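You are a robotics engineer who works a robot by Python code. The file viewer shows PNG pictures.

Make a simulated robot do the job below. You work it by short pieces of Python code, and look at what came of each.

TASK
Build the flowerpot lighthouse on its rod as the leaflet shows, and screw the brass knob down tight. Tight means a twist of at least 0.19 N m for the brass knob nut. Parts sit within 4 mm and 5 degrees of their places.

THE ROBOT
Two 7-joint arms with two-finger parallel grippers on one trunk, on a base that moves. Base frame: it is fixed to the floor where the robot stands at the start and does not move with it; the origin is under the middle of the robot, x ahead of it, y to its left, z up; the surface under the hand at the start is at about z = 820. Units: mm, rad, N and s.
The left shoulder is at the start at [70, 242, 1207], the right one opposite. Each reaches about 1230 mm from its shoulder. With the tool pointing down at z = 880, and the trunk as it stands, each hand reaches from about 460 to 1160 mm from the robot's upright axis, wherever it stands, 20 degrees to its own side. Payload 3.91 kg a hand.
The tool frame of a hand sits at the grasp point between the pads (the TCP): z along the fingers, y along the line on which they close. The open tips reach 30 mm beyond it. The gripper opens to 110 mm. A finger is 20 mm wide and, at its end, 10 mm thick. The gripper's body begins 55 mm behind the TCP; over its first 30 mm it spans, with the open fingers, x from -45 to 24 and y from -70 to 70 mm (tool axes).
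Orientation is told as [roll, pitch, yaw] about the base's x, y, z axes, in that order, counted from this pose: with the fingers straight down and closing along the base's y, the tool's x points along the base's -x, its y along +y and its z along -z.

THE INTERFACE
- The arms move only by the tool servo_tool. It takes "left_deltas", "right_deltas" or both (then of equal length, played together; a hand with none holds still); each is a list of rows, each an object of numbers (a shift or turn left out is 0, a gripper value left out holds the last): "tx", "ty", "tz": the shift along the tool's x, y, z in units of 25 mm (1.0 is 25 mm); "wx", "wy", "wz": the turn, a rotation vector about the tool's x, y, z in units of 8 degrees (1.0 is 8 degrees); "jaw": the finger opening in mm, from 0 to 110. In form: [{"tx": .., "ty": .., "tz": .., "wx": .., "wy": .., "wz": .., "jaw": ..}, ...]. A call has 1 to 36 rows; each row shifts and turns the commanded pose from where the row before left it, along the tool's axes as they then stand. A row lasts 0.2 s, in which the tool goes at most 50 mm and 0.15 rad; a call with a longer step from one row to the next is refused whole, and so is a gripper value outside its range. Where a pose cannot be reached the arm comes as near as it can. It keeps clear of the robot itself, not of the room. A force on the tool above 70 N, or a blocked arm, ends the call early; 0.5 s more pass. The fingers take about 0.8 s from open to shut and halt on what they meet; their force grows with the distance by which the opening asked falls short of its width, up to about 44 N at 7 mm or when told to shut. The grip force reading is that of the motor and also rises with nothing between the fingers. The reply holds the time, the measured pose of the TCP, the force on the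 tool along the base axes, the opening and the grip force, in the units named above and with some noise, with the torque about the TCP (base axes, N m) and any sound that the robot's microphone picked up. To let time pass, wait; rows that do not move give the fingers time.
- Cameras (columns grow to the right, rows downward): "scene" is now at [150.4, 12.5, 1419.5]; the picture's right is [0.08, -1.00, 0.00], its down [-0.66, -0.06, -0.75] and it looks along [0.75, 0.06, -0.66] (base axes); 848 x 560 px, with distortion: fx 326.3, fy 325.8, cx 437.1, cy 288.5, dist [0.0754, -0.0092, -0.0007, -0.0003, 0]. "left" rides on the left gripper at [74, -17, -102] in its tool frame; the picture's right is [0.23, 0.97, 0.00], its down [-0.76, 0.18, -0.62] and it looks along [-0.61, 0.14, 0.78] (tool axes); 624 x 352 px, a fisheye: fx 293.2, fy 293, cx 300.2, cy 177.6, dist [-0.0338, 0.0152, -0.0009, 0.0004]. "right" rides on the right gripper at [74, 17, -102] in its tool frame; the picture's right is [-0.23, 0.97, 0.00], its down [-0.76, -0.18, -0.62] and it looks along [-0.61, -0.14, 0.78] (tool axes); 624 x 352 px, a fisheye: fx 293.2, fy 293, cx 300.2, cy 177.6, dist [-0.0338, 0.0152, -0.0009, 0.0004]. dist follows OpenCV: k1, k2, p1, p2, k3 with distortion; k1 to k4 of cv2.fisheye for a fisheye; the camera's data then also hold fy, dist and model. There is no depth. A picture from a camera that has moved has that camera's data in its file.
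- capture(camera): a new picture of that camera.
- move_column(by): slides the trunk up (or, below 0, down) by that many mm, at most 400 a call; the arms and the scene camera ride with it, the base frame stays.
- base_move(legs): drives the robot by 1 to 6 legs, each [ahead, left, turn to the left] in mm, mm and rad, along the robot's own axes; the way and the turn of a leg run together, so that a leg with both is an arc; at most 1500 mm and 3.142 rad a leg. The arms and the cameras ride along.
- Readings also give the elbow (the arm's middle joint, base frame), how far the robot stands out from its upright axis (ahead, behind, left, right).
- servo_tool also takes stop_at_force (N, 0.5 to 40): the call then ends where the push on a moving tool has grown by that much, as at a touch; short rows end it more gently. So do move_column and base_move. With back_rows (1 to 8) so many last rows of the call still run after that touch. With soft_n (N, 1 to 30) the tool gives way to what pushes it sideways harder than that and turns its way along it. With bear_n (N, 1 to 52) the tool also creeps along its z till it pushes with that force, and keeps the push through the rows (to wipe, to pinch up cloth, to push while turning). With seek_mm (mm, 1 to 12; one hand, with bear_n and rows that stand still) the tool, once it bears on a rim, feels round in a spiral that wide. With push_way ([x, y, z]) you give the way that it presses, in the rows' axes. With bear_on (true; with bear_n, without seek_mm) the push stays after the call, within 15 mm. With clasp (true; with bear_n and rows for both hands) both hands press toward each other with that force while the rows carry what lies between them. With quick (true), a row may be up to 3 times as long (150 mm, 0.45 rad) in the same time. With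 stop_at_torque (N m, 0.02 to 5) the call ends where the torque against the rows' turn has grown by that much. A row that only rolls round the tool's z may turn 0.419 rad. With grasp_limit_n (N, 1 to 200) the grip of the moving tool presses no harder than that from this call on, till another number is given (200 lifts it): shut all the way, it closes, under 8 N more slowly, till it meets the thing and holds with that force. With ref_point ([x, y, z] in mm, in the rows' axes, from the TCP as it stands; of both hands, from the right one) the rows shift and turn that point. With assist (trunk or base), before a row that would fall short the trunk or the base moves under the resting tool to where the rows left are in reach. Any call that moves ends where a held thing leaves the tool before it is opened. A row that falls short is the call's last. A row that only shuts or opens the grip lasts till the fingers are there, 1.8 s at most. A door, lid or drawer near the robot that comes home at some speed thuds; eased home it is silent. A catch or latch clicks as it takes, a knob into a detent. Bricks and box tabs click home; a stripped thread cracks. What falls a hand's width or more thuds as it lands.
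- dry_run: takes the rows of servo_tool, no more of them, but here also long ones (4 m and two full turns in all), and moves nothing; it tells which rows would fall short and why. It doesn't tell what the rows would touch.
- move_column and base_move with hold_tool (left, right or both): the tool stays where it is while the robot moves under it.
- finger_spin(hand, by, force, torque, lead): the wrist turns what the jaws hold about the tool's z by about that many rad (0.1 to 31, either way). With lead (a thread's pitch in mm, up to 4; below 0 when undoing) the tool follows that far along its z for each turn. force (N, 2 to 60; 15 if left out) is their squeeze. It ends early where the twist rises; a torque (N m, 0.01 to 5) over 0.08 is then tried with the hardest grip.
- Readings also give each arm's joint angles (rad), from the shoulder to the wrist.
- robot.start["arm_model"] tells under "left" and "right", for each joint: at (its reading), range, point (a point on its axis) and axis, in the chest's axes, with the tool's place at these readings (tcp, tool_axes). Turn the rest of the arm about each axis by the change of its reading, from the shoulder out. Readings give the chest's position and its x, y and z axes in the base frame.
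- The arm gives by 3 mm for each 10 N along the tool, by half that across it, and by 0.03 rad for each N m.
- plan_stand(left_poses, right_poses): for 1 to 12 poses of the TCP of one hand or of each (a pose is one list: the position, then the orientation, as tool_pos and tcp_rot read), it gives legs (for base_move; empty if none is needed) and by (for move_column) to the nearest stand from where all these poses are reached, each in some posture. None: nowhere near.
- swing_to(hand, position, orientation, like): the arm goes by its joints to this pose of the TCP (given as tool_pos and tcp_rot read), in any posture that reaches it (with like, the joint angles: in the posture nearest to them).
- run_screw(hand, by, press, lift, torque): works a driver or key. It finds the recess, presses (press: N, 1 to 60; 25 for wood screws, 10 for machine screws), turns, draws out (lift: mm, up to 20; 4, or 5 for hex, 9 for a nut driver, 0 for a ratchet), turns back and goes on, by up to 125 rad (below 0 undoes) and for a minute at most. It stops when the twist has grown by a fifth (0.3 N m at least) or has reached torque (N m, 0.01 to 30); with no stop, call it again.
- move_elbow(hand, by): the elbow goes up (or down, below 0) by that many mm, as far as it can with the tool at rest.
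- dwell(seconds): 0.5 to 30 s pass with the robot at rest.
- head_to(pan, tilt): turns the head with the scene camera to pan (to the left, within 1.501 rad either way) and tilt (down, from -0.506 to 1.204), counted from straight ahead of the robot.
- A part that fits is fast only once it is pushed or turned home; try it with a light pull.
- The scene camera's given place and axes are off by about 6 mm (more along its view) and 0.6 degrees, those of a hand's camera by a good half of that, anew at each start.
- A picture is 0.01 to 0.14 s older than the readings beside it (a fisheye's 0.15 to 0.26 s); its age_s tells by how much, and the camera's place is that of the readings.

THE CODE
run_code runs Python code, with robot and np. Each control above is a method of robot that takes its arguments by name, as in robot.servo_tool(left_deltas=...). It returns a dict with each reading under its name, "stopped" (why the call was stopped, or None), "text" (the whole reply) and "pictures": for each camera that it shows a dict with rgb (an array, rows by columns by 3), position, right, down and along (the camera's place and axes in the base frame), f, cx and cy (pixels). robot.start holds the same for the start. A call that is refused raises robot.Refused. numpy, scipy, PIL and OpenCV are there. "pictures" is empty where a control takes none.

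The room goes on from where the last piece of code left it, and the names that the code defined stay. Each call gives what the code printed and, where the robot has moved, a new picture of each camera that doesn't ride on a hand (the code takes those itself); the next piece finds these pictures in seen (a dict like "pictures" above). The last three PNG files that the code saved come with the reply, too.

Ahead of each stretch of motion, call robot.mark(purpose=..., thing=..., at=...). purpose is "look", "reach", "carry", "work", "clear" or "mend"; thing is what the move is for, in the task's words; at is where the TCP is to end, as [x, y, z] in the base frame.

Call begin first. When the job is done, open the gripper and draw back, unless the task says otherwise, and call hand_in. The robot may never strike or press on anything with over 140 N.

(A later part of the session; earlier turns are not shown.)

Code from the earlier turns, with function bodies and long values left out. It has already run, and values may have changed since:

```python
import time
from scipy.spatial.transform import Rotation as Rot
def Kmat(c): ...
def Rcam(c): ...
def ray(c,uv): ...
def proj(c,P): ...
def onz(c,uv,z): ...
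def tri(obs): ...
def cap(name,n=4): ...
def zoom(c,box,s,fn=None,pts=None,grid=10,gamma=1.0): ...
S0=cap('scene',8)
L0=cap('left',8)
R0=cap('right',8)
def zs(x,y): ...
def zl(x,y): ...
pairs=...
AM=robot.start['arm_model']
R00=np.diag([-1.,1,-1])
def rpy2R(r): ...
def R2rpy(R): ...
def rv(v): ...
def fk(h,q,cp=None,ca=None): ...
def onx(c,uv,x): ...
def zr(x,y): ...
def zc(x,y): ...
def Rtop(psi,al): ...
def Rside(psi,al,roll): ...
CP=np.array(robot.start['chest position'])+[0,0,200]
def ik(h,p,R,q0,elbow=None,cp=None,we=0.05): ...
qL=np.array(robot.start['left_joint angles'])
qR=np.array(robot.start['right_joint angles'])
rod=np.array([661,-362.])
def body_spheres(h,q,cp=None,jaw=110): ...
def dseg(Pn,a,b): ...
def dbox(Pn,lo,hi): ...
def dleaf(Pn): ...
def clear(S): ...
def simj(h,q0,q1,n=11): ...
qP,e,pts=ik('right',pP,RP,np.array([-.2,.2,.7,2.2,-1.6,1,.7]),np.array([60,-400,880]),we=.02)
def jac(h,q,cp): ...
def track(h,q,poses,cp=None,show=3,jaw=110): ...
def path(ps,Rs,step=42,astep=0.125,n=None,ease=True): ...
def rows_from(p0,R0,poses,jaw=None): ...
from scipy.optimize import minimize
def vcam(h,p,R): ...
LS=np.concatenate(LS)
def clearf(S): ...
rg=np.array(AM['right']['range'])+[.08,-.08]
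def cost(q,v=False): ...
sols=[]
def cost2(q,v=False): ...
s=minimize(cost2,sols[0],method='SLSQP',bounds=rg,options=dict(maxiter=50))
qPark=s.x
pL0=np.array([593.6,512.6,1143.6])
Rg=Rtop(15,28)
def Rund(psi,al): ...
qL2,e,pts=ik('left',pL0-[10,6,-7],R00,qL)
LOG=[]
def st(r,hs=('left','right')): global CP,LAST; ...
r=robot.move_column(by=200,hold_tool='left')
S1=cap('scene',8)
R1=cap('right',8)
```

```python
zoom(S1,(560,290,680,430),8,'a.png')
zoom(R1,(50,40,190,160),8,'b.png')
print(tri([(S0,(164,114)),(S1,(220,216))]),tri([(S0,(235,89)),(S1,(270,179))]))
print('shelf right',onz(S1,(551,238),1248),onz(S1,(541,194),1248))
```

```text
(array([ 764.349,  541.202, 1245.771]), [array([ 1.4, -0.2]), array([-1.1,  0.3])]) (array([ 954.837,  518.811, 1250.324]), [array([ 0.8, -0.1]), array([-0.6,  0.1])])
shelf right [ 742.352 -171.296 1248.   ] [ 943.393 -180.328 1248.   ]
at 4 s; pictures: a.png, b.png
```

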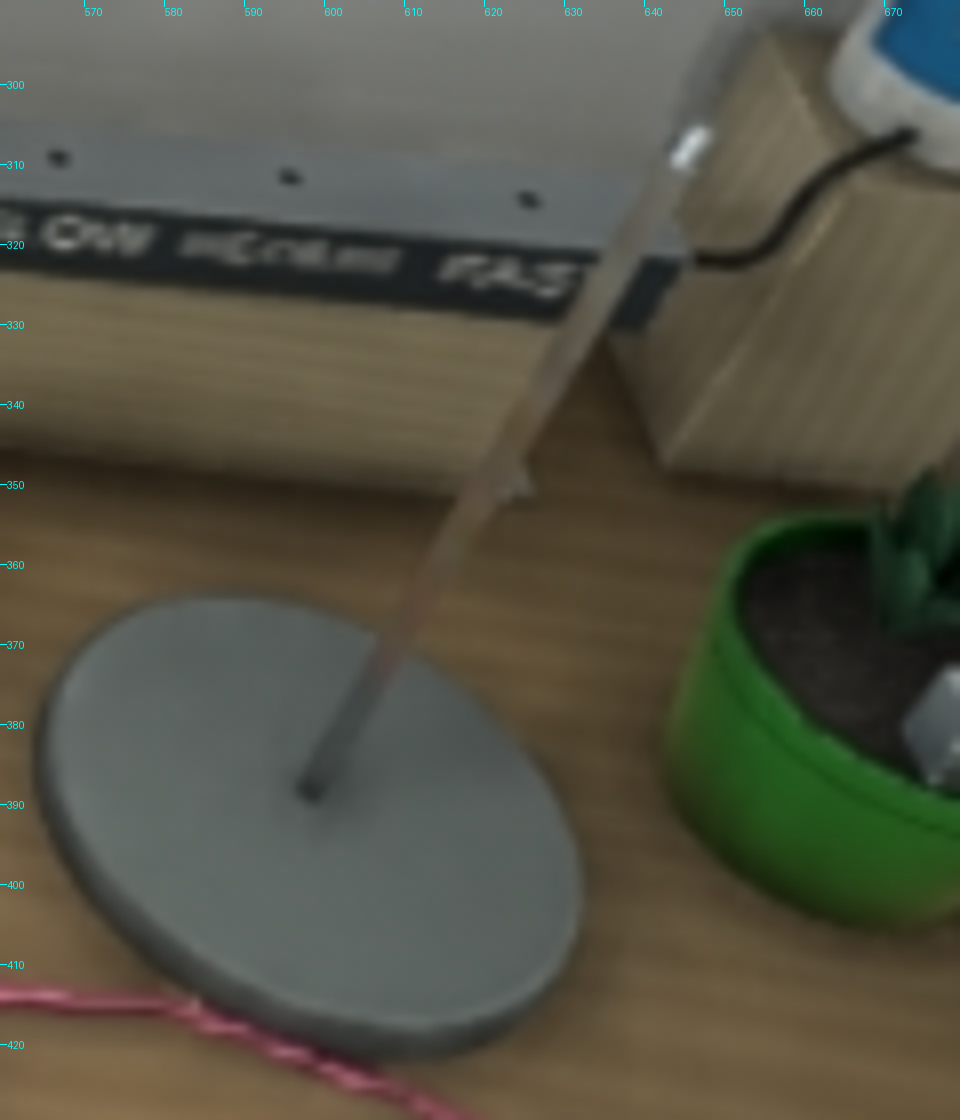

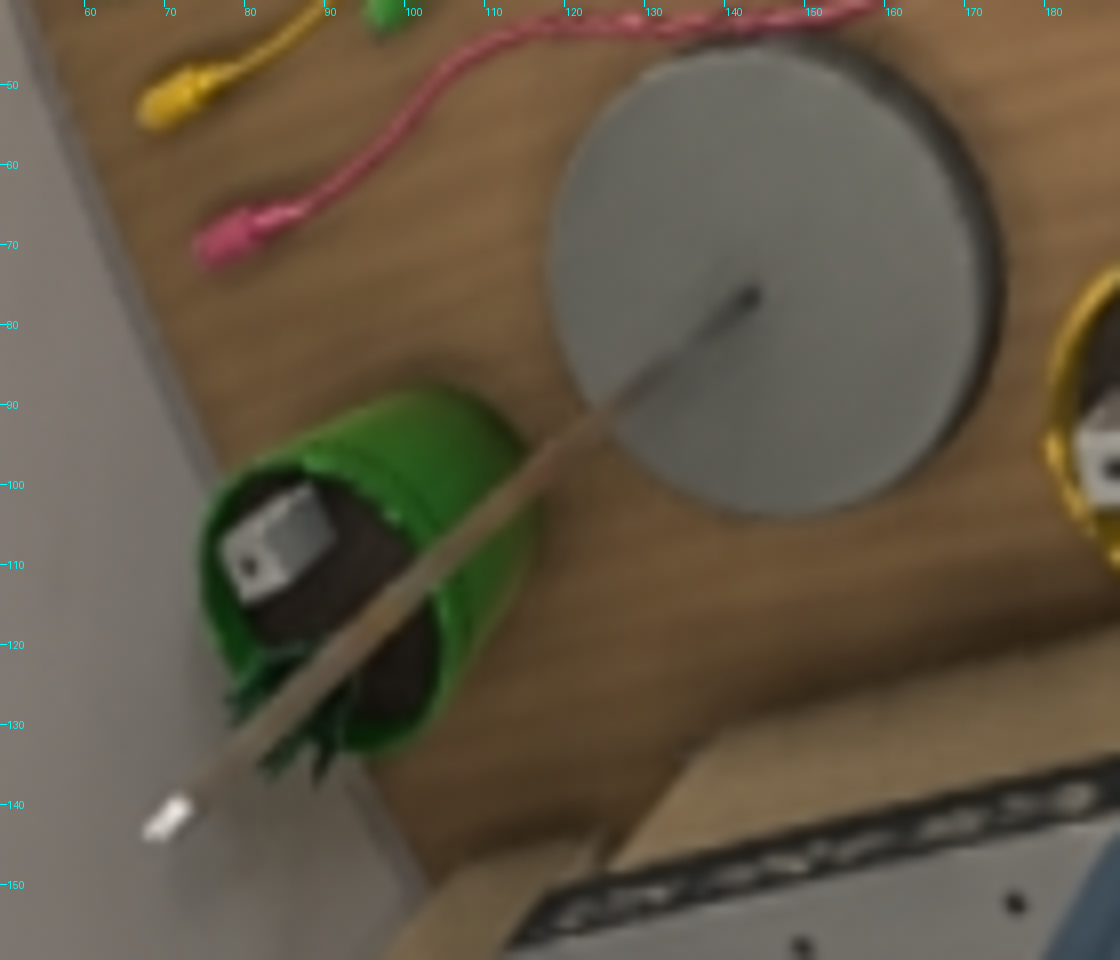

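```python
tipS1=(560+697/8-.5,290+133/8-.5); tipR1=(50+153/8-.5,40+831/8-.5)
footS1=(560+311/8-.5,290+789/8-.5); footR1=(50+748/8-.5,40+297/8-.5)
tip,e=tri([(S1,tipS1),(R1,tipR1)]); print(tip,e)
print(tri([(S1,footS1),(R1,footR1),(S0,(626.3,338.3)),(R0,(98.5,115))]))
assert tip[2]<1200 and np.linalg.norm(tip[:2]-rod)<20
p,R,pts,_=fk('right',qPark,CP)
robot.mark(purpose='clear',thing='right arm out of the way to the rod',at=[float(x) for x in p.round()])
r=robot.swing_to(hand='right',position=[float(x) for x in p],orientation=[float(x) for x in R2rpy(R)],like=[float(x) for x in qPark]); st(r)
S2=cap('scene',8);R2=cap('right',8); r2=r
zoom(R2,(0,0,624,352),2.5,'a.png',grid=20)
```

```text
[ 657.626 -359.321 1148.901] [array([-1.4,  1.3]), array([-1.2,  1.8])]
(array([ 658.904, -360.886,  850.735]), [array([-1.5,  0.8]), array([-0.5,  1.7]), array([-1. ,  0.9]), array([-1.9,  0.7])])
Traceback (most recent call last):
  File "code14", line 9, in <module>
    r=robot.swing_to(hand='right',position=[float(x) for x in p],orientation=[float(x) for x in R2rpy(R)],like=[float(x) for x in qPark]); st(r)
Refused: it found no way there; nothing moved
at 4 s; pictures: scene
```

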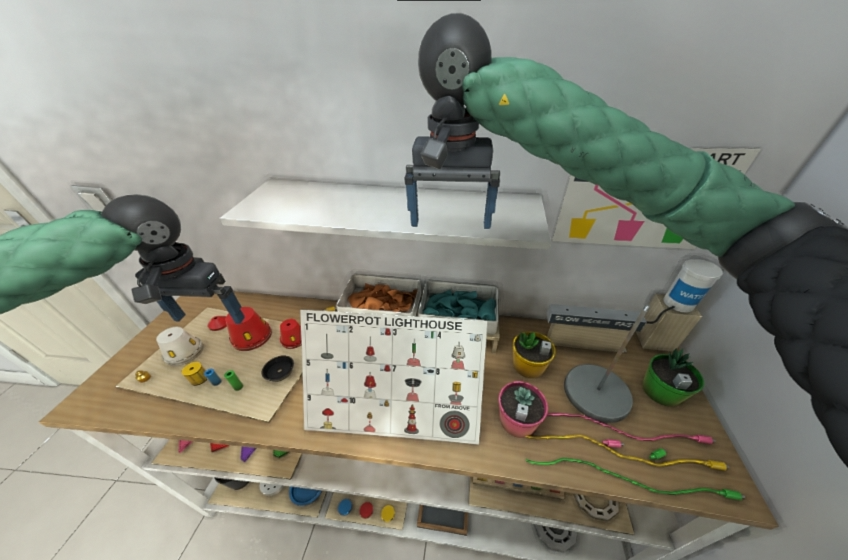

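```python
p,R,pts,_=fk('right',qPark,CP); print(p,R2rpy(R), rpy2R(R2rpy(R))-R)
print(robot.plan_stand(right_poses=[[*map(float,p),*map(float,R2rpy(R))]])['text'])
def cur(h): return np.array(LAST[h+'_tool_pos']),rpy2R(LAST[h+'_tcp_rot'])
p0,R0_=cur('right')
poses=[fk('right',qR+(qPark-qR)*t,CP)[:2] for t in np.linspace(0,1,25)[1:]]
print(robot.dry_run(right_deltas=rows_from(p0,R0_,poses))['text'])
```

```text
[ 535.    -489.048 1310.882] [-1.167 -0.153  1.87 ] [[-0.  0. -0.]
 [ 0.  0. -0.]
 [ 0.  0.  0.]]
legs: []
by: 0.0
every row is in reach
at 4 s; pictures: scene
```

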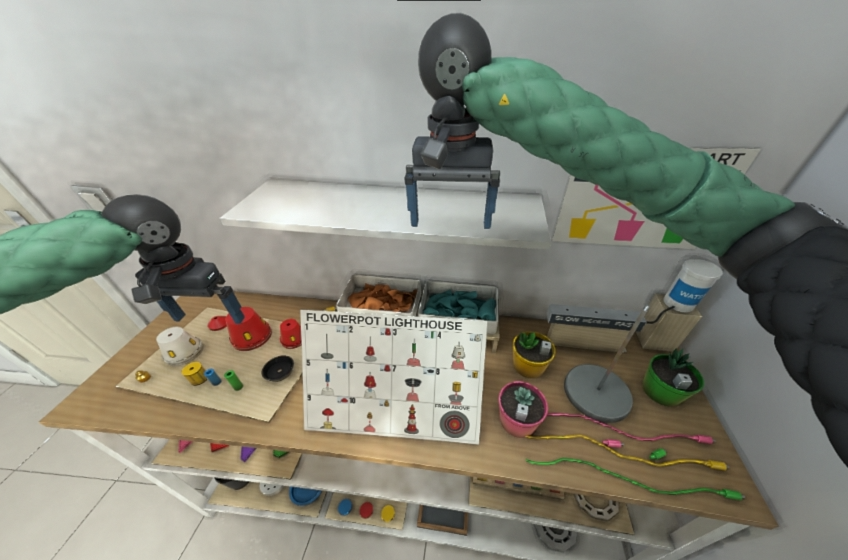

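```python
def clearf(S):
    Pn=S[:,:3];r_=S[:,3]
    return np.array([(v-r_).min() for v in (dseg(Pn,(660,-361,830),(660,-361,1155)),dleaf(Pn),Pn[:,1]+705,dbox(Pn,(742,-185,1225),(970,545,1255)),dbox(Pn,(435,-660,100),(970,960,826)),dbox(Pn,(515,-215,820),(625,-100,930)))])
qR=np.array(LAST['right_joint angles'])
def cost3(q,v=False):
    c=0; mins=[]
    for t in np.linspace(.1,1,10): mins.append(clearf(body_spheres('right',qR+(q-qR)*t)))
    mins=np.array(mins); c+=(np.maximum(0,np.array([80,80,100,90,80,70])-mins)**2).sum()/100
    S=body_spheres('right',q); dl=(np.linalg.norm(S[:,None,:3]-LS[None,:,:3],axis=2)-S[:,None,3]-LS[None,:,3]).min(); c+=max(0,70-dl)**2/100
    p,R,pts,_=fk('right',q,CP); cam=vcam('right',p,R)
    uv=proj(cam,np.array([[660,-361,z] for z in (880,1060,1150,1260)]))
    c+=(np.maximum(0,np.abs(uv[:,0]-300)-240)**2).sum()/200+(np.maximum(0,np.abs(uv[:,1]-110)-85)**2).sum()/200
    c+=max(0,uv[1,1]-62)**2/50+max(0,uv[2,0]-370)**2/100
    d=np.array([660,-361])-cam['position'][:2]; hd=np.degrees(np.arctan2(d[1],d[0])); c+=max(0,42-hd)**2/30+max(0,np.linalg.norm(d)-330)**2/2000
    c+=max(0,pts[3][1]+380)**2/200+max(0,cam['position'][2]-1300)**2/3000+max(0,40-pts[3][0])**2/500
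    c+=0.3*((q-qR)**2).sum()
    if v: print('q',q,'\n p',p.round(),'z',R[:,2].round(2),'x',R[:,0].round(2),'el',pts[3].round(),'cam',cam['position'].round(),'hd',hd,'dl',dl,'\n',mins.min(0),uv.round().tolist())
    return c
rg2=np.array(AM['right']['range'])+[.2,-.2]
sols=[]
for q0 in (qPark,sols[2] if len(sols)>2 else np.array([-0.019,0.343,0.828,2.3,-1.39,1.345,0.268])):
    s=minimize(cost3,np.clip(q0,rg2[:,0],rg2[:,1]),method='SLSQP',bounds=rg2,options=dict(maxiter=50)); print(s.fun); cost3(s.x,True); sols.append(s.x)
track('right',qR,poses,show=3);
```

```text
12.19148483449803
q [ 0.292  0.548  0.57   2.313 -1.866  1.807  1.43 ] 
 p [ 573. -471. 1334.] z [ 0.7   0.47 -0.54] x [ 0.53 -0.85 -0.05] el [ 231. -540.  981.] cam [ 532. -586. 1370.] hd 60.32677448091558 dl 54.26108493985866 
 [ 87.408 250.157  84.763 105.258 137.386 247.778] [[482.0, 23.0], [427.0, 47.0], [382.0, 68.0], [304.0, 109.0]]
29.438479132282627
q [ 0.043  0.252  0.77   2.313 -1.689  1.474  0.921] 
 p [ 538. -479. 1243.] z [ 0.8   0.58 -0.14] x [ 0.59 -0.8   0.06] el [ 120. -401.  888.] cam [ 499. -599. 1244.] hd 55.96989041881381 dl 52.28095117340976 
 [ 59.662 246.822  61.103  83.209  88.677 159.443] [[542.0, 58.0], [445.0, 63.0], [372.0, 72.0], [264.0, 93.0]]
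0 [ 630.   24. 1367.] el [ 572. -436. 1332.] [ 1.39  0.43 -1.06  1.99 -1.55  1.95 -1.48] 0 [103, 242, 198, 131, 425, 375, 371]
3 [ 630.    5. 1381.] el [ 548. -477. 1301.] [ 1.31  0.5  -0.94  2.05 -1.55  1.79 -1.08] 0 [115, 249, 158, 135, 394, 369, 369]
6 [ 637.  -35. 1390.] el [ 509. -529. 1267.] [ 1.21  0.61 -0.82  2.11 -1.55  1.63 -0.67] 0 [136, 261, 105, 134, 360, 374, 386]
9 [ 645.  -94. 1391.] el [ 450. -590. 1235.] [ 1.08  0.74 -0.69  2.16 -1.56  1.45 -0.26] 0 [166, 274, 44, 122, 329, 398, 416]
12 [ 648. -168. 1382.] el [ 367. -654. 1215.] [ 0.91  0.9  -0.54  2.22 -1.57  1.26  0.16] 0 [204, 290, -19, 98, 314, 424, 411]
15 [ 640. -253. 1364.] el [ 255. -719. 1224.] [ 0.66  1.1  -0.37  2.28 -1.58  1.03  0.6 ] 0 [142, 309, -83, 88, 360, 388, 374]
18 [ 616. -343. 1342.] el [ 113. -779. 1349.] [ 0.09  1.46  0.01  2.34 -1.58  0.6   1.09] 0 [85, 352, -144, 159, 444, 372, 358]
21 [ 574. -433. 1321.] el [   8. -756. 1246.] [-0.55  1.21  0.71  2.39 -1.77  0.73  1.57] 0 [123, 411, -121, 231, 417, 383, 375]
23 [ 535. -489. 1311.] el [ -51. -716. 1172.] [-0.58  1.02  0.83  2.43 -1.86  0.86  1.84] 0 [175, 455, -81, 300, 407, 400, 404]
at 4 s; pictures: none, as the robot has not moved
```

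```python
qPark=sols[0]
p,R,pts,_=fk('right',qPark,CP)
robot.mark(purpose='clear',thing='right arm out of the way to the rod',at=[float(x) for x in p.round()])
try:
    r=robot.swing_to(hand='right',position=[float(x) for x in p],orientation=[float(x) for x in R2rpy(R)],like=[float(x) for x in qPark]); st(r)
    S2=cap('scene',8);R2=cap('right',8); r2=r
    zoom(R2,(0,0,624,352),2.5,'a.png',grid=20)
except robot.Refused as e: print(e)
```

```text
t 6.1 stopped: stopped (right hand): the arm was blocked (forearm on something outside); the commanded pose is now the measured one chest [9.8, 5.1, 1407.3]
left p [593.3, 511.8, 1143.0] hd 180.0 al 89.8 ytilt 0.00 F [0.0, -0.7, 0.2] T [-0.03, -0.03, 0.01] w 109.7 0.1 
   el [159.5, 769.2, 1316.9] q [0.515, 1.375, -0.553, 2.101, 1.407, -1.628, 0.625]
right p [624.1, -69.2, 1316.8] hd 105.1 al 69.0 ytilt 10.74 F [0.0, -1.0, 0.3] T [0.04, 0.0, -0.01] w 109.9 0.0 
   el [484.6, -575.0, 1297.5] q [1.26, 0.717, -1.009, 2.114, -1.424, 1.66, -1.012]
  >> ['the right forearm leant on something, up to 66 N', 'stops so far: 1']
at 6 s; pictures: scene, a.png
```

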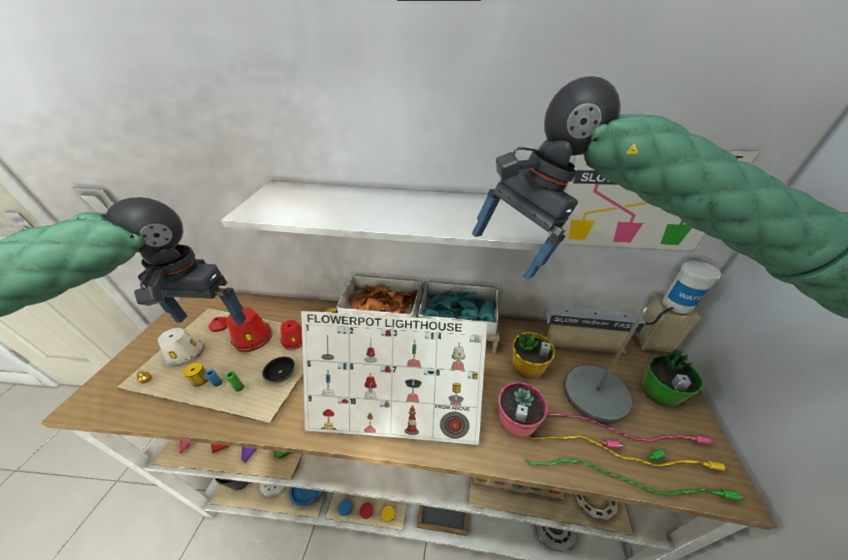

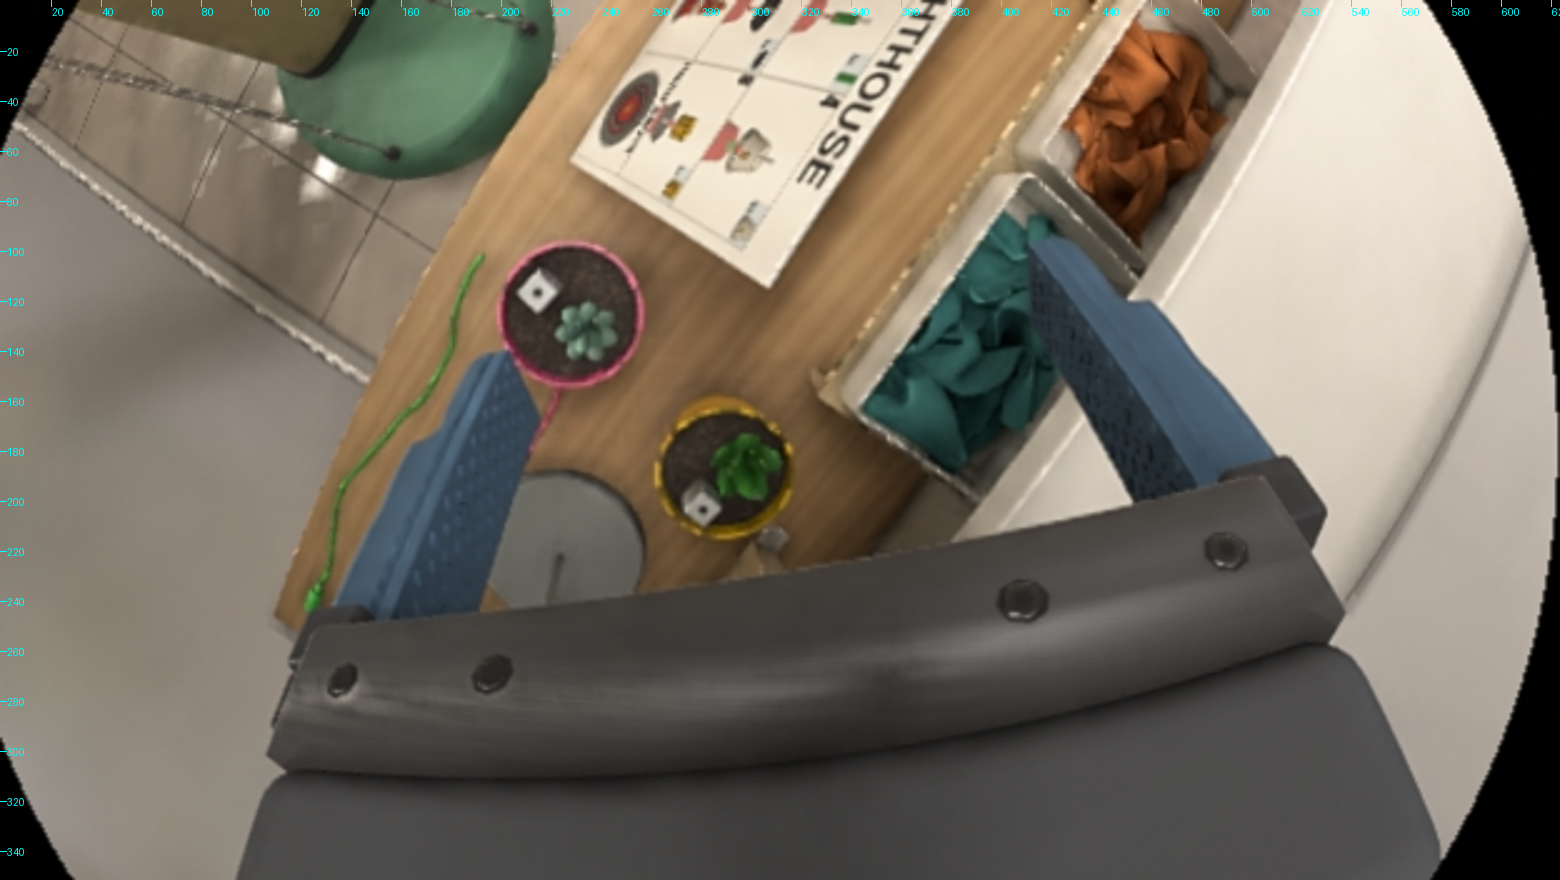

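```python
for uv in [(10,47),(80,98),(150,145)]: print('floor line',onz(R2,uv,0))
for uv in [(10,53),(80,104),(146,153)]: print('skirting top @80',onz(R2,uv,80))
print('table corner',tri([(R2,(110,246)),(S1,(780,526)),(R1,(50,31))]))
print(LAST['stands out'])
qR=np.array(LAST['right_joint angles'])
p,R,pts,_=fk('right',qR,CP); print(p,LAST['right_tool_pos'],pts)
def swivel(h,q,dz,show=2):
    p,R,pts,_=fk(h,q,CP); z0=pts[3][2]; rg=np.array(AM[h]['range']); i=0
    for it in range(400):
        J,pp,RR=jac(h,q,CP); n=np.linalg.svd(J)[2][-1]
        z1=fk(h,q+n*1e-3,CP)[2][3][2]; zc=fk(h,q,CP)[2][3][2]
        if abs(zc-z0)>=abs(dz) or abs(z1-zc)<0.01: break
        n*=np.sign(z1-zc)*np.sign(dz)
        e=np.r_[(p-pp)/300,Rot.from_matrix(R@RR.T).as_rotvec()]
        q2=q+n*.02+np.linalg.pinv(J)@e
        if (q2<rg[:,0]).any() or (q2>rg[:,1]).any(): break
        q=q2
        if show and it%20==0: print('   sw',fk(h,q,CP)[2][3].round(),q.round(2),clearf(body_spheres(h,q,CP)).round())
    print('   sw end',fk(h,q,CP)[2][3].round(),q.round(2),clearf(body_spheres(h,q,CP)).round())
    return q
pk,Rk=fk('right',qPark,CP)[:2]
for W in (np.array([600,-40,1530.]),):
    pm=W+Rk[:,2]*190
    pp=path([p,pm],[R,Rk]); qs=track('right',qR,pp,show=3)
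    q2=swivel('right',qs[-1],-400)
    pp=path([pm,(620,-250,1400),pk],[Rk,Rk,Rk]); qs=track('right',q2,pp,show=2)
```

```text
floor line [-1112.288  -555.724     0.   ]
floor line [-327.047 -588.297    0.   ]
floor line [ 205.966 -611.603    0.   ]
skirting top @80 [-996.079 -559.885   80.   ]
skirting top @80 [-261.681 -586.932   80.   ]
skirting top @80 [ 224.348 -628.383   80.   ]
table corner (array([ 411.053, -620.94 ,  820.994]), [array([-1.7,  1.8]), array([-4.9,  1.2]), array([0.1, 1.3])])
[696.0, 270.0, 866.0, 663.0]
[ 613.538  -73.09  1321.472] [624.1, -69.2, 1316.8] [[  69.606 -154.998 1408.052]
 [  69.604 -241.599 1408.055]
 [ 186.011 -348.248 1370.622]
 [ 483.424 -573.27  1295.87 ]
 [ 554.89  -440.435 1360.177]
 [ 630.211 -139.724 1498.659]
 [ 625.381 -120.446 1447.364]]
0 [ 615.  -71. 1323.] el [ 487. -570. 1299.] [ 1.27  0.71 -1.01  2.11 -1.43  1.67 -1.04] 0 [159, 212, 65, 95, 392, 348, 360]
3 [ 628.  -58. 1335.] el [ 511. -543. 1321.] [ 1.34  0.65 -1.06  2.09 -1.51  1.77 -1.3 ] 0 [158, 213, 91, 102, 415, 359, 364]
6 [ 642.  -44. 1347.] el [ 531. -520. 1347.] [ 1.4   0.6  -1.11  2.08 -1.63  1.83 -1.6 ] 0 [164, 223, 114, 109, 440, 376, 375]
9 [ 657.  -29. 1360.] el [ 542. -504. 1371.] [ 1.46  0.57 -1.17  2.09 -1.76  1.84 -1.91] 0 [173, 239, 130, 98, 465, 401, 395]
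12 [ 671.  -14. 1373.] el [ 548. -497. 1394.] [ 1.52  0.55 -1.22  2.1  -1.89  1.8  -2.22] 0 [186, 242, 138, 103, 488, 424, 422]
15 [ 685.    0. 1385.] el [ 548. -496. 1413.] [ 1.56  0.56 -1.28  2.12 -2.02  1.71 -2.53] 0 [200, 245, 138, 113, 506, 428, 435]
18 [ 700.   15. 1398.] el [ 544. -503. 1427.] [ 1.59  0.57 -1.32  2.13 -2.13  1.58 -2.84] 0 [213, 248, 132, 108, 510, 432, 438]
21 [ 714.   29. 1411.] el [ 497. -513. 1603.] [ 2.02  0.59 -1.8   2.14 -2.11  1.11 -2.95] 0 [342, 254, 122, 102, 514, 438, 441]
24 [ 728.   44. 1424.] el [ 427. -448. 1760.] [ 2.4   0.45 -2.24  2.12 -2.25  0.62 -2.92] 0 [369, 265, 186, 99, 522, 449, 449]
26 [ 733.   49. 1428.] el [ 426. -450. 1759.] [ 2.4   0.45 -2.26  2.11 -2.31  0.56 -2.99] 0 [375, 271, 185, 100, 526, 454, 452]
   sw end [ 426. -450. 1759.] [ 2.4   0.45 -2.26  2.11 -2.31  0.56 -2.99] [399. 271. 175. 100. 526. 454.]
0 [ 728.   37. 1428.] el [ 419. -462. 1759.] [ 2.41  0.47 -2.26  2.13 -2.31  0.56 -3.  ] 0 [365, 269, 172, 101, 526, 449, 447]
2 [ 700.  -25. 1426.] el [ 378. -515. 1760.] [ 2.48  0.58 -2.34  2.23 -2.36  0.52 -3.  ] 0 [322, 263, 119, 110, 523, 429, 427]
4 [ 670.  -98. 1420.] el [ 319. -569. 1761.] [ 2.6   0.69 -2.49  2.32 -2.42  0.46 -3.  ] 0 [280, 259, 66, 123, 517, 414, 410]
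6 [ 645. -157. 1405.] el [ 279. -636. 1716.] [ 2.63  0.85 -2.57  2.41 -2.54  0.49 -3.  ] 24 [241, 260, 0, 129, 502, 398, 396]
8 [ 631. -201. 1386.] el [ 252. -696. 1640.] [ 2.58  1.03 -2.57  2.46 -2.67  0.57 -3.  ] 70 [199, 260, -61, 127, 482, 378, 377]
10 [ 619. -238. 1384.] el [ 219. -731. 1587.] [ 2.58  1.17 -2.57  2.5  -2.7   0.66 -3.  ] 121 [178, 278, -95, 135, 481, 377, 378]
12 [ 619. -278. 1383.] el [ 186. -756. 1535.] [ 2.58  1.29 -2.57  2.51 -2.72  0.72 -3.  ] 175 [155, 299, -120, 135, 480, 379, 377]
14 [ 625. -318. 1383.] el [ 155. -771. 1485.] [ 2.58  1.4  -2.57  2.5  -2.76  0.73 -3.  ] 222 [136, 322, -136, 138, 481, 386, 379]
15 [ 628. -329. 1384.] el [ 146. -774. 1471.] [ 2.58  1.43 -2.57  2.49 -2.77  0.72 -3.  ] 231 [132, 330, -139, 139, 482, 390, 381]
at 6 s; pictures: none, as the robot has not moved
```

```python
def rv(v):
    v=np.asarray(v,float);th=np.sqrt(v@v)
    if th<1e-12: return np.eye(3)
    x,y,z=v/th;K=np.array([[0,-z,y],[z,0,-x],[-y,x,0]]);return np.eye(3)+np.sin(th)*K+(1-np.cos(th))*K@K
def body_spheres(h,q,cp=None,jaw=110):
    p,R,pts,_=fk(h,q,CP if cp is None else cp); p=p+[10,5,-6]
    S=[]
    for t in np.linspace(0.2,1,7): S.append((*(pts[1]+(pts[3]-pts[1])*t),90,0))
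    for t in np.linspace(0,1,8): S.append((*(pts[3]+(pts[5]-pts[3])*t),90-30*t,1))
    sg=-1 if h=='left' else 1
    for v,r_ in [((0,0,-135),50),((74,17*sg,-112),30)]+[((-10,y,z),36) for y in (-48,0,48) for z in (-80,-100)]+[((0,s_*(jaw/2+7),z),13) for s_ in (-1,1) for z in (-40,-10,20)]:
        S.append((*(p+R@np.array(v,float)),r_,2))
    return np.array(S)
def clearf(S):
    Pn=S[:,:3];r_=S[:,3]
    return np.array([(v-r_).min() for v in (dseg(Pn,(660,-361,830),(660,-361,1155)),dleaf(Pn),Pn[:,1]+638+.05*Pn[:,0],dbox(Pn,(742,-185,1225),(970,545,1255)),dbox(Pn,(415,-660,100),(970,960,826)),dbox(Pn,(515,-215,820),(625,-100,930)))])
def clear(S): return dict(zip('rod leaf wall shelf table pink'.split(),clearf(S).astype(int).tolist()))
q=np.array([1.043,-0.055,-1.171,1.862,0.22,-1.437,-2.256]);LS=[]
for z in (920,1020,1120,1200,1270):
    q,e,pts=ik('left',np.array([650,-366,z],float),Rtop(-35,28),q,np.array([450,200,1100]),we=.01); LS.append(body_spheres('left',q))
LS=np.concatenate(LS)
def cost4(q,v=False):
    S=body_spheres('right',q,jaw=0); m=clearf(S)
    c=(np.maximum(0,np.array([80,80,60,90,80,70])-m)**2).sum()/50
    dl=(np.linalg.norm(S[:,None,:3]-LS[None,:,:3],axis=2)-S[:,None,3]-LS[None,:,3]).min(); c+=max(0,70-dl)**2/100
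    p,R,pts,_=fk('right',q,CP); cam=vcam('right',p,R)
    uv=proj(cam,np.array([[660,-361,z] for z in (930,1060,1150,1260)]))
    c+=(np.maximum(0,np.abs(uv[:,0]-300)-230)**2).sum()/200+(np.maximum(0,np.abs(uv[:,1]-110)-85)**2).sum()/200
    # keep clear of the shut fingers in the picture
    f=proj(cam,np.array([p+R@[0,0,z] for z in (30,0,-30)])); 
    c+=(np.maximum(0,np.array([50,60,100,90])[:,None]-np.linalg.norm(uv[:,None]-f[None],axis=2))**2).sum()/200
    d=np.array([660,-361])-cam['position'][:2]; hd=np.degrees(np.arctan2(d[1],d[0])); c+=max(0,40-hd)**2/30+max(0,np.linalg.norm(d)-330)**2/2000
    c+=max(0,pts[3][1]+370)**2/200+max(0,cam['position'][2]-1300)**2/3000+max(0,-50-pts[3][0])**2/500
    c+=0.3*((q-qR)**2).sum()
    if v: print('q',q,'\n p',p.round(),'z',R[:,2].round(2),'x',R[:,0].round(2),'el',pts[3].round(),'cam',cam['position'].round(),'hd',hd,'dl',dl,'\n',m.round(),uv.round().tolist())
    return c
sols=[]
for q7 in (-2,-.8,.5,1.5):
  for q56 in ((-1.6,1.),(-.5,.6)):
    s=minimize(cost4,np.array([-.1,.25,.6,2.25,*q56,q7]),method='SLSQP',bounds=rg2,options=dict(maxiter=60)); print(len(sols),s.fun); cost4(s.x,True); sols.append(s.x)
```

```text
0 19.838583182566765
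q [-0.289  0.196  0.655  2.313 -1.388  0.732 -2.238] 
 p [ 516. -477. 1199.] z [0.89 0.35 0.29] x [-0.44  0.84  0.33] el [ -52. -369.  895.] cam [ 390. -458. 1208.] hd 19.822586491875974 dl 63.90590859910537 
 [145. 417.  52. 329. 238. 302.] [[67.0, 207.0], [123.0, 138.0], [183.0, 79.0], [274.0, 8.0]]
1 9.961652914400549
q [-0.376  0.192  0.493  2.034 -1.314  0.514 -0.867] 
 p [ 556. -509.  992.] z [0.98 0.17 0.13] x [-0.02 -0.52  0.85] el [ -94. -362.  905.] cam [ 458. -579. 1034.] hd 47.14706634729655 dl 66.04885638300514 
 [141. 390.  55. 405.  78. 231.] [[264.0, 209.0], [171.0, 128.0], [112.0, 71.0], [56.0, 15.0]]
2 2.6671773126026594
q [-0.295  0.198  0.611  2.306 -2.077  0.917  0.186] 
 p [ 539. -496. 1095.] z [ 0.96  0.18 -0.2 ] x [ 0.27 -0.65  0.71] el [ -54. -369.  896.] cam [ 461. -575. 1156.] hd 47.08390765652552 dl 67.93301971829698 
 [139. 407.  59. 357. 203. 286.] [[340.0, 190.0], [247.0, 156.0], [166.0, 127.0], [69.0, 92.0]]
3 26.294692645192942
q [-0.387  0.453  0.329  2.076 -1.066  0.29  -0.089] 
 p [ 595. -483. 1056.] z [0.95 0.24 0.19] x [ 0.21 -0.96  0.18] el [ -79. -489.  949.] cam [ 518. -582. 1034.] hd 57.15855379254975 dl 42.772022529333455 
 [105. 400.  55. 339. 121. 249.] [[458.0, 208.0], [321.0, 197.0], [228.0, 188.0], [143.0, 179.0]]
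4 7.207366628648681
q [-0.359  0.196  0.483  2.01  -0.504  0.983 -0.862] 
 p [ 498. -459. 1084.] z [0.62 0.44 0.65] x [ 0.18 -0.89  0.42] el [ -85. -364.  903.] cam [ 461. -572. 1038.] hd 46.68048744265931 dl 60.437206388650466 
 [146. 390.  55. 353.  80. 244.] [[541.0, 203.0], [443.0, 120.0], [370.0, 71.0], [295.0, 30.0]]
5 7.207366679717184
q [-0.359  0.196  0.483  2.01  -0.504  0.983 -0.862] 
 p [ 498. -459. 1084.] z [0.62 0.44 0.65] x [ 0.18 -0.89  0.42] el [ -85. -364.  903.] cam [ 461. -572. 1038.] hd 46.68077901141886 dl 60.434555728818225 
 [146. 390.  55. 353.  80. 244.] [[541.0, 203.0], [443.0, 120.0], [370.0, 71.0], [295.0, 30.0]]
6 3.430254584702816
q [-0.297  0.199  0.585  2.313 -2.187  1.022  0.686] 
 p [ 536. -486. 1069.] z [ 0.93  0.18 -0.33] x [ 0.3  -0.89  0.35] el [ -55. -369.  896.] cam [ 459. -577. 1113.] hd 47.15061157705937 dl 66.69515133702458 
 [134. 405.  57. 360. 182. 278.] [[357.0, 150.0], [247.0, 158.0], [159.0, 167.0], [63.0, 178.0]]
7 40.808243344377246
q [-0.4    0.183  0.544  2.073 -0.956  1.367  1.792] 
 p [ 440. -396. 1039.] z [0.48 0.83 0.28] x [ 0.1   0.27 -0.96] el [-107. -359.  909.] cam [ 383. -452.  940.] hd 18.200481343570697 dl 47.566027570897845 
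 [182. 333.  42. 372.  79. 187.] [[56.0, 12.0], [131.0, 109.0], [176.0, 160.0], [219.0, 204.0]]
at 6 s; pictures: none, as the robot has not moved
```

```python
qPark=sols[2]; pk,Rk=fk('right',qPark,CP)[:2]
def trackf(h,q,poses,its=3,W=None):
    rg=np.array(AM[h]['range']);out=[];err=0
    for pt,Rt in poses:
        for it in range(its):
            J,p,R=jac(h,q,CP); dR=Rt@R.T; e=np.r_[(pt-p)/300,.5*np.array([dR[2,1]-dR[1,2],dR[0,2]-dR[2,0],dR[1,0]-dR[0,1]])]
            Jw=J.T if W is None else W[:,None]*J.T
            q=q+Jw@np.linalg.solve(J@Jw+1e-3*np.eye(6),e)
        out.append(q)
    return np.array(out)
def lin(p0,R0,p1,R1,n):
    w=Rot.from_matrix(R0.T@R1).as_rotvec(); return [(p0+(p1-p0)*t,R0@rv(w*t)) for t in np.linspace(0,1,n+1)[1:]]
def swv(h,q,ang,n=8):
    p,R,pts,_=fk(h,q,CP);out=[]
    for it in range(n):
        J,pp,RR=jac(h,q,CP); nn=np.linalg.svd(J)[2][-1]; pts=fk(h,q,CP)[2]; d=fk(h,q+nn*1e-3,CP)[2][3]-pts[3]
        nn=nn*np.sign(-d[2])/(np.linalg.norm(d)*1e3)*ang/n
        q=trackf(h,q+nn,[(p,R)],2)[-1]; out.append(q)
    return np.array(out)
rgR=np.array(AM['right']['range']); p0,R0_=fk('right',qR,CP)[:2]
def simplan(x,v=False):
    p1=p0+x[:3]*100;R1=rv(x[3:6])@R0_
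    A=trackf('right',qR,lin(p0,R0_,p1,R1,4)); B=swv('right',A[-1],x[6]*300)
    pm=(p1+pk)/2+x[7:10]*100; Rm=rv(x[10:13])@lin(p1,R1,pk,Rk,2)[0][1]
    C=trackf('right',B[-1],lin(p1,R1,pm,Rm,6)+lin(pm,Rm,pk,Rk,6))
    Q=np.r_[A,B,C]; m=np.array([clearf(body_spheres('right',q,jaw=110 if i<12 else 30)) for i,q in enumerate(Q)])
    need=np.tile([70,70,65,70,70,70.],(len(Q),1)); need[:6,2]=np.linspace(15,65,6)
    el=np.array([fk('right',q,CP)[2][3] for q in Q])
    c=(np.maximum(0,need-m)**2).sum()/100+(np.maximum(0,np.maximum(Q-rgR[:,1]+.15,rgR[:,0]+.15-Q))**2).sum()*300
    c+=(np.maximum(0,380-np.linalg.norm(el[:,:2],axis=1))**2).sum()/300
    c+=((el[-1]-[-54,-369,896])**2).sum()/1000+np.abs(np.diff(np.r_[[qR],Q],axis=0)).sum()*.5+(np.maximum(0,.4-np.abs(Q[:,5]))**2).sum()*30
    if v:
        for q,e_,mm in zip(Q,el,m): print(fk('right',q,CP)[0].round(),e_.round(),q.round(2),mm.round())
        return p1,R1,pm,Rm,Q
    return c
x0=np.array([.5,.8,.5,.3,-.55,0,1.3,0,0,.3,0,0,0]);t0=time.time()
s=minimize(simplan,x0,method='SLSQP',options=dict(maxiter=60,eps=1e-3)); print(s.fun,time.time()-t0,s.x); out=simplan(s.x,True); xs=s.x
```

```text
4.573830993192895 41.45556163787842 [-0.096  1.438  0.553  0.617 -0.104 -0.166  0.441  2.104 -0.852  3.105  0.29  -0.064 -0.274]
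[ 611.  -37. 1335.] [ 489. -561. 1280.] [ 1.23  0.69 -0.97  2.13 -1.45  1.53 -0.96] [162. 206.  12.  96. 364. 352.]
[ 609.   -1. 1349.] [ 494. -546. 1262.] [ 1.19  0.65 -0.93  2.15 -1.5   1.4  -0.91] [147. 215.  27. 113. 346. 367.]
[ 606.   35. 1363.] [ 499. -527. 1242.] [ 1.15  0.61 -0.9   2.17 -1.58  1.28 -0.85] [130. 226.  46. 131. 326. 344.]
[ 604.   71. 1377.] [ 505. -505. 1220.] [ 1.11  0.56 -0.89  2.19 -1.67  1.15 -0.79] [110. 237.  68. 150. 304. 315.]
[ 604.   71. 1377.] [ 504. -496. 1206.] [ 1.08  0.54 -0.85  2.19 -1.69  1.18 -0.79] [101. 237.  78. 150. 290. 300.]
[ 604.   71. 1377.] [ 503. -486. 1193.] [ 1.06  0.52 -0.82  2.19 -1.7   1.22 -0.8 ] [ 93. 237.  87. 150. 277. 286.]
[ 604.   71. 1377.] [ 502. -476. 1180.] [ 1.03  0.5  -0.79  2.19 -1.71  1.25 -0.8 ] [ 86. 237.  97. 150. 264. 271.]
[ 604.   71. 1377.] [ 500. -465. 1167.] [ 1.01  0.47 -0.75  2.19 -1.73  1.29 -0.81] [ 80. 237. 108. 150. 251. 255.]
[ 604.   71. 1377.] [ 499. -454. 1154.] [ 0.98  0.45 -0.72  2.19 -1.74  1.32 -0.81] [ 75. 237. 119. 147. 238. 238.]
[ 604.   71. 1377.] [ 497. -443. 1142.] [ 0.96  0.42 -0.69  2.19 -1.75  1.35 -0.82] [ 72. 237. 130. 144. 226. 222.]
[ 604.   71. 1377.] [ 495. -431. 1131.] [ 0.94  0.4  -0.67  2.19 -1.77  1.39 -0.82] [ 70. 237. 142. 142. 215. 206.]
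[ 604.   71. 1377.] [ 493. -419. 1120.] [ 0.92  0.37 -0.64  2.19 -1.78  1.42 -0.83] [ 69. 234. 154. 140. 204. 189.]
[ 634.    9. 1405.] [ 463. -453. 1100.] [ 0.84  0.43 -0.49  2.2  -1.77  1.33 -0.74] [ 87. 270. 119. 154. 184. 207.]
[ 663.  -52. 1433.] [ 437. -475. 1085.] [ 0.78  0.47 -0.35  2.2  -1.77  1.24 -0.63] [104. 301.  95. 163. 169. 223.]
[ 693. -114. 1461.] [ 419. -488. 1074.] [ 0.73  0.49 -0.23  2.18 -1.8   1.16 -0.49] [114. 330.  81. 179. 158. 233.]
[ 723. -175. 1490.] [ 410. -493. 1069.] [ 0.71  0.49 -0.12  2.16 -1.87  1.1  -0.33] [123. 351.  76. 195. 153. 238.]
[ 752. -236. 1518.] [ 411. -491. 1069.] [ 0.71  0.48 -0.03  2.12 -1.98  1.07 -0.15] [128. 367.  77. 222. 153. 236.]
[ 782. -298. 1546.] [ 422. -485. 1076.] [ 0.74  0.46  0.04  2.08 -2.12  1.06  0.05] [130. 372.  84. 262. 160. 231.]
[ 741. -331. 1471.] [ 349. -490. 1016.] [ 0.54  0.47  0.14  2.19 -2.16  1.06  0.15] [159. 391.  75. 225. 111. 243.]
[ 701. -364. 1396.] [ 266. -484.  965.] [ 0.34  0.45  0.25  2.28 -2.19  1.05  0.21] [182. 387.  78. 193. 113. 265.]
[ 661. -397. 1320.] [ 178. -465.  926.] [ 0.15  0.4   0.36  2.33 -2.19  1.02  0.24] [134. 368.  92. 190. 163. 287.]
[ 620. -430. 1245.] [  90. -437.  903.] [-0.02  0.34  0.46  2.36 -2.17  0.99  0.24] [ 91. 364. 113. 224. 206. 307.]
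[ 580. -463. 1170.] [  10. -404.  894.] [-0.18  0.27  0.54  2.35 -2.13  0.95  0.22] [ 81. 376.  89. 277. 230. 308.]
[ 539. -496. 1095.] [ -57. -373.  898.] [-0.3   0.21  0.61  2.31 -2.08  0.91  0.19] [130. 406.  59. 344. 203. 286.]
at 6 s; pictures: none, as the robot has not moved
```

```python
p1,R1_,pm,Rm,Qp=out
def cur(h): return np.array(LAST[h+'_tool_pos']),rpy2R(LAST[h+'_tcp_rot'])
pc,Rc=cur('right'); off=pc-p0
pp=path([pc,p1+off],[Rc,R1_],step=35,astep=.1)
robot.mark(purpose='mend',thing='right arm off the wall',at=[float(x) for x in (p1+off).round()])
r=robot.servo_tool(right_deltas=rows_from(pc,Rc,pp)); st(r,['right']); print('pred',Qp[3],fk('right',Qp[3],CP)[2][3])
R3=cap('right',4)
```

```text
t 8.8 stopped: None chest [11.2, 4.4, 1406.7]
right p [613.3, 73.2, 1372.4] hd 83.4 al 34.0 ytilt 36.18 F [0.3, 0.7, 0.7] T [-0.01, 0.01, 0.0] w 109.9 0.0 
   el [504.8, -504.0, 1220.2] q [1.108, 0.557, -0.876, 2.194, -1.682, 1.157, -0.784]
  >> ["right joints allow a turn about the tool's z of: [3.84, -2.094]", 'the right forearm leant on something, up to 20 N', 'stops so far: 1']
pred [ 1.113  0.561 -0.886  2.188 -1.674  1.149 -0.787] [ 506.011 -505.519 1219.499]
at 9 s; pictures: scene
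```

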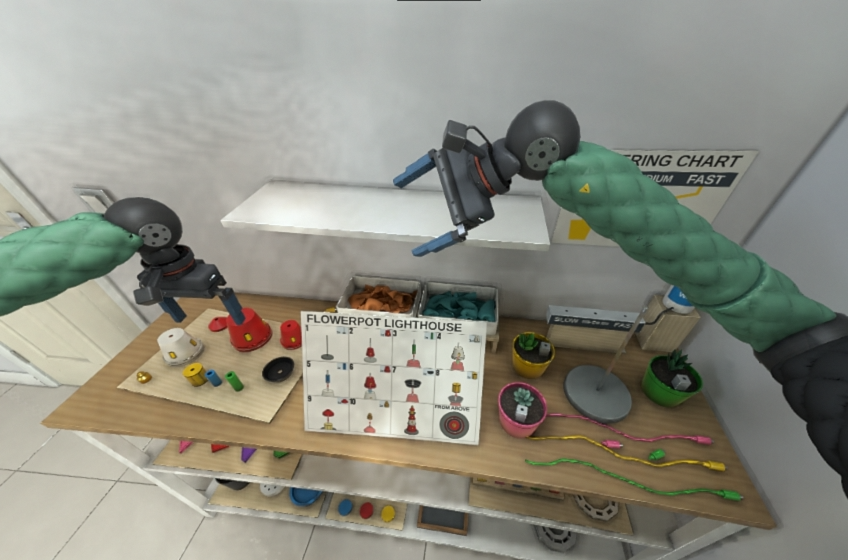

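```python
qR=np.array(LAST['right_joint angles']); p0,R0_=fk('right',qR,CP)[:2]
def simplan(x,v=False):
    B=swv('right',qR,x[0]*300,5)
    pm=(p0+pk)/2+x[1:4]*100; Rm=rv(x[4:7])@lin(p0,R0_,pk,Rk,2)[0][1]
    pp=path([p0,pm,pk],[R0_,Rm,Rk],n=14,ease=False)
    C=trackf('right',B[-1],pp)
    Q=np.r_[B,C]; m=np.array([clearf(body_spheres('right',q,jaw=110 if i<8 else 30)) for i,q in enumerate(Q)])
    need=np.tile([62,70,65,70,70,70.],(len(Q),1))
    el=np.array([fk('right',q,CP)[2][3] for q in Q])
    c=(np.maximum(0,need-m)**2).sum()/100+(np.maximum(0,np.maximum(Q-rgR[:,1]+.12,rgR[:,0]+.12-Q))**2).sum()*300
    c+=((el[-1]-[-54,-369,896])**2).sum()/1000+(np.linalg.norm(pm-p0)+np.linalg.norm(pk-pm))/100
    if v:
        for q,e_,mm in zip(Q,el,m): print(fk('right',q,CP)[0].round(),e_.round(),q.round(2),mm.round())
        return pm,Rm,Q
    return c
t0=time.time()
s=minimize(simplan,np.r_[.5,xs[7:]*.6],method='SLSQP',options=dict(maxiter=40,eps=1e-3)); print(s.fun,time.time()-t0,s.x); pm,Rm,Qp=simplan(s.x,True)
def oncyl(c,uv,ax,rad):
    d=ray(c,uv);o=c['position'][:2]-np.array(ax[:2]);a=d[:2]@d[:2];b=2*o@d[:2];cc=o@o-rad**2;D=b*b-4*a*cc
    t=(-b-np.sqrt(max(D,0)))/(2*a);X=c['position']+t*d; return X[2],np.degrees(np.arctan2(X[1]-ax[1],X[0]-ax[0]))%360
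for k,zt,rad,ws in [('big',925,47,[zl(592,617)]),('white',905,39,[zl(1141,551),zl(1021,643)]),('small',895,31,[zl(197,545),zl(322,598)])]:
    ax=onz(L0,zl(*pairs[k][1]),zt); print(k,ax,[oncyl(L0,w,ax,rad) for w in ws])
```

```text
6.944457305403575 15.401324033737183 [ 0.516 -0.113 -2.274 -0.408  0.783  0.135 -0.633]
[ 603.   70. 1378.] [ 504. -486. 1191.] [ 1.06  0.52 -0.81  2.19 -1.71  1.22 -0.79] [ 92. 238.  87. 151. 275. 285.]
[ 603.   70. 1378.] [ 502. -467. 1167.] [ 1.01  0.47 -0.75  2.19 -1.73  1.29 -0.8 ] [ 79. 238. 107. 151. 251. 256.]
[ 603.   70. 1378.] [ 499. -445. 1144.] [ 0.96  0.43 -0.7   2.19 -1.76  1.35 -0.81] [ 71. 238. 127. 145. 228. 225.]
[ 603.   70. 1378.] [ 495. -423. 1123.] [ 0.92  0.38 -0.65  2.19 -1.78  1.41 -0.83] [ 68. 237. 150. 141. 207. 194.]
[ 603.   70. 1378.] [ 491. -399. 1103.] [ 0.88  0.33 -0.6   2.19 -1.81  1.48 -0.84] [ 70. 222. 173. 138. 187. 164.]
[ 603.   14. 1376.] [ 445. -437. 1067.] [ 0.77  0.4  -0.47  2.26 -1.79  1.39 -0.79] [ 99. 240. 133. 149. 151. 180.]
[ 602.  -36. 1372.] [ 392. -463. 1030.] [ 0.63  0.44 -0.34  2.31 -1.76  1.28 -0.77] [125. 241. 104. 145. 116. 197.]
[ 600.  -81. 1366.] [ 335. -475.  995.] [ 0.5   0.46 -0.21  2.34 -1.74  1.17 -0.76] [144. 240.  90. 137.  97. 212.]
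[ 598. -123. 1357.] [ 278. -473.  963.] [ 0.36  0.45 -0.09  2.37 -1.7   1.06 -0.76] [155. 248.  89. 128. 104. 223.]
[ 596. -163. 1347.] [ 224. -459.  934.] [ 0.24  0.41  0.02  2.38 -1.66  0.97 -0.77] [158. 251. 101. 132. 130. 229.]
[ 593. -202. 1334.] [ 174. -434.  911.] [ 0.13  0.35  0.12  2.39 -1.62  0.88 -0.77] [139. 257. 123. 126. 154. 234.]
[ 589. -240. 1320.] [ 130. -403.  893.] [ 0.04  0.29  0.2   2.39 -1.59  0.8  -0.76] [112. 266. 152. 129. 172. 235.]
[ 585. -279. 1302.] [  92. -370.  881.] [-0.03  0.22  0.28  2.39 -1.57  0.73 -0.72] [ 93. 280. 182. 145. 186. 239.]
[ 580. -319. 1281.] [  59. -343.  875.] [-0.09  0.16  0.34  2.39 -1.59  0.66 -0.63] [ 87. 296. 190. 172. 194. 243.]
[ 574. -361. 1256.] [  30. -327.  874.] [-0.14  0.13  0.41  2.39 -1.67  0.61 -0.47] [ 93. 316. 171. 199. 204. 255.]
[ 567. -403. 1226.] [   5. -325.  876.] [-0.18  0.12  0.48  2.39 -1.81  0.61 -0.23] [ 83. 342. 147. 233. 214. 275.]
[ 560. -441. 1195.] [  -9. -335.  879.] [-0.21  0.14  0.54  2.38 -1.96  0.71 -0.  ] [ 94. 368. 113. 268. 224. 297.]
[ 550. -471. 1150.] [ -30. -352.  886.] [-0.25  0.17  0.59  2.35 -2.03  0.82  0.12] [105. 387.  84. 303. 231. 294.]
[ 539. -496. 1095.] [ -54. -369.  895.] [-0.3   0.2   0.61  2.31 -2.08  0.92  0.19] [130. 406.  59. 344. 203. 286.]
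big [780.206 627.861 925.   ] [(np.float64(883.1052897958111), np.float64(212.23857393469032))]
white [713.871 788.179 905.   ] [(np.float64(871.9095363486072), np.float64(198.51543294425042)), (np.float64(871.6285607235818), np.float64(281.3493070230724))]
small [779.761 498.426 895.   ] [(np.float64(866.9042214639235), np.float64(207.62133103345306)), (np.float64(865.7719731144341), np.float64(121.68840963076359))]
at 9 s; pictures: none, as the robot has not moved
```

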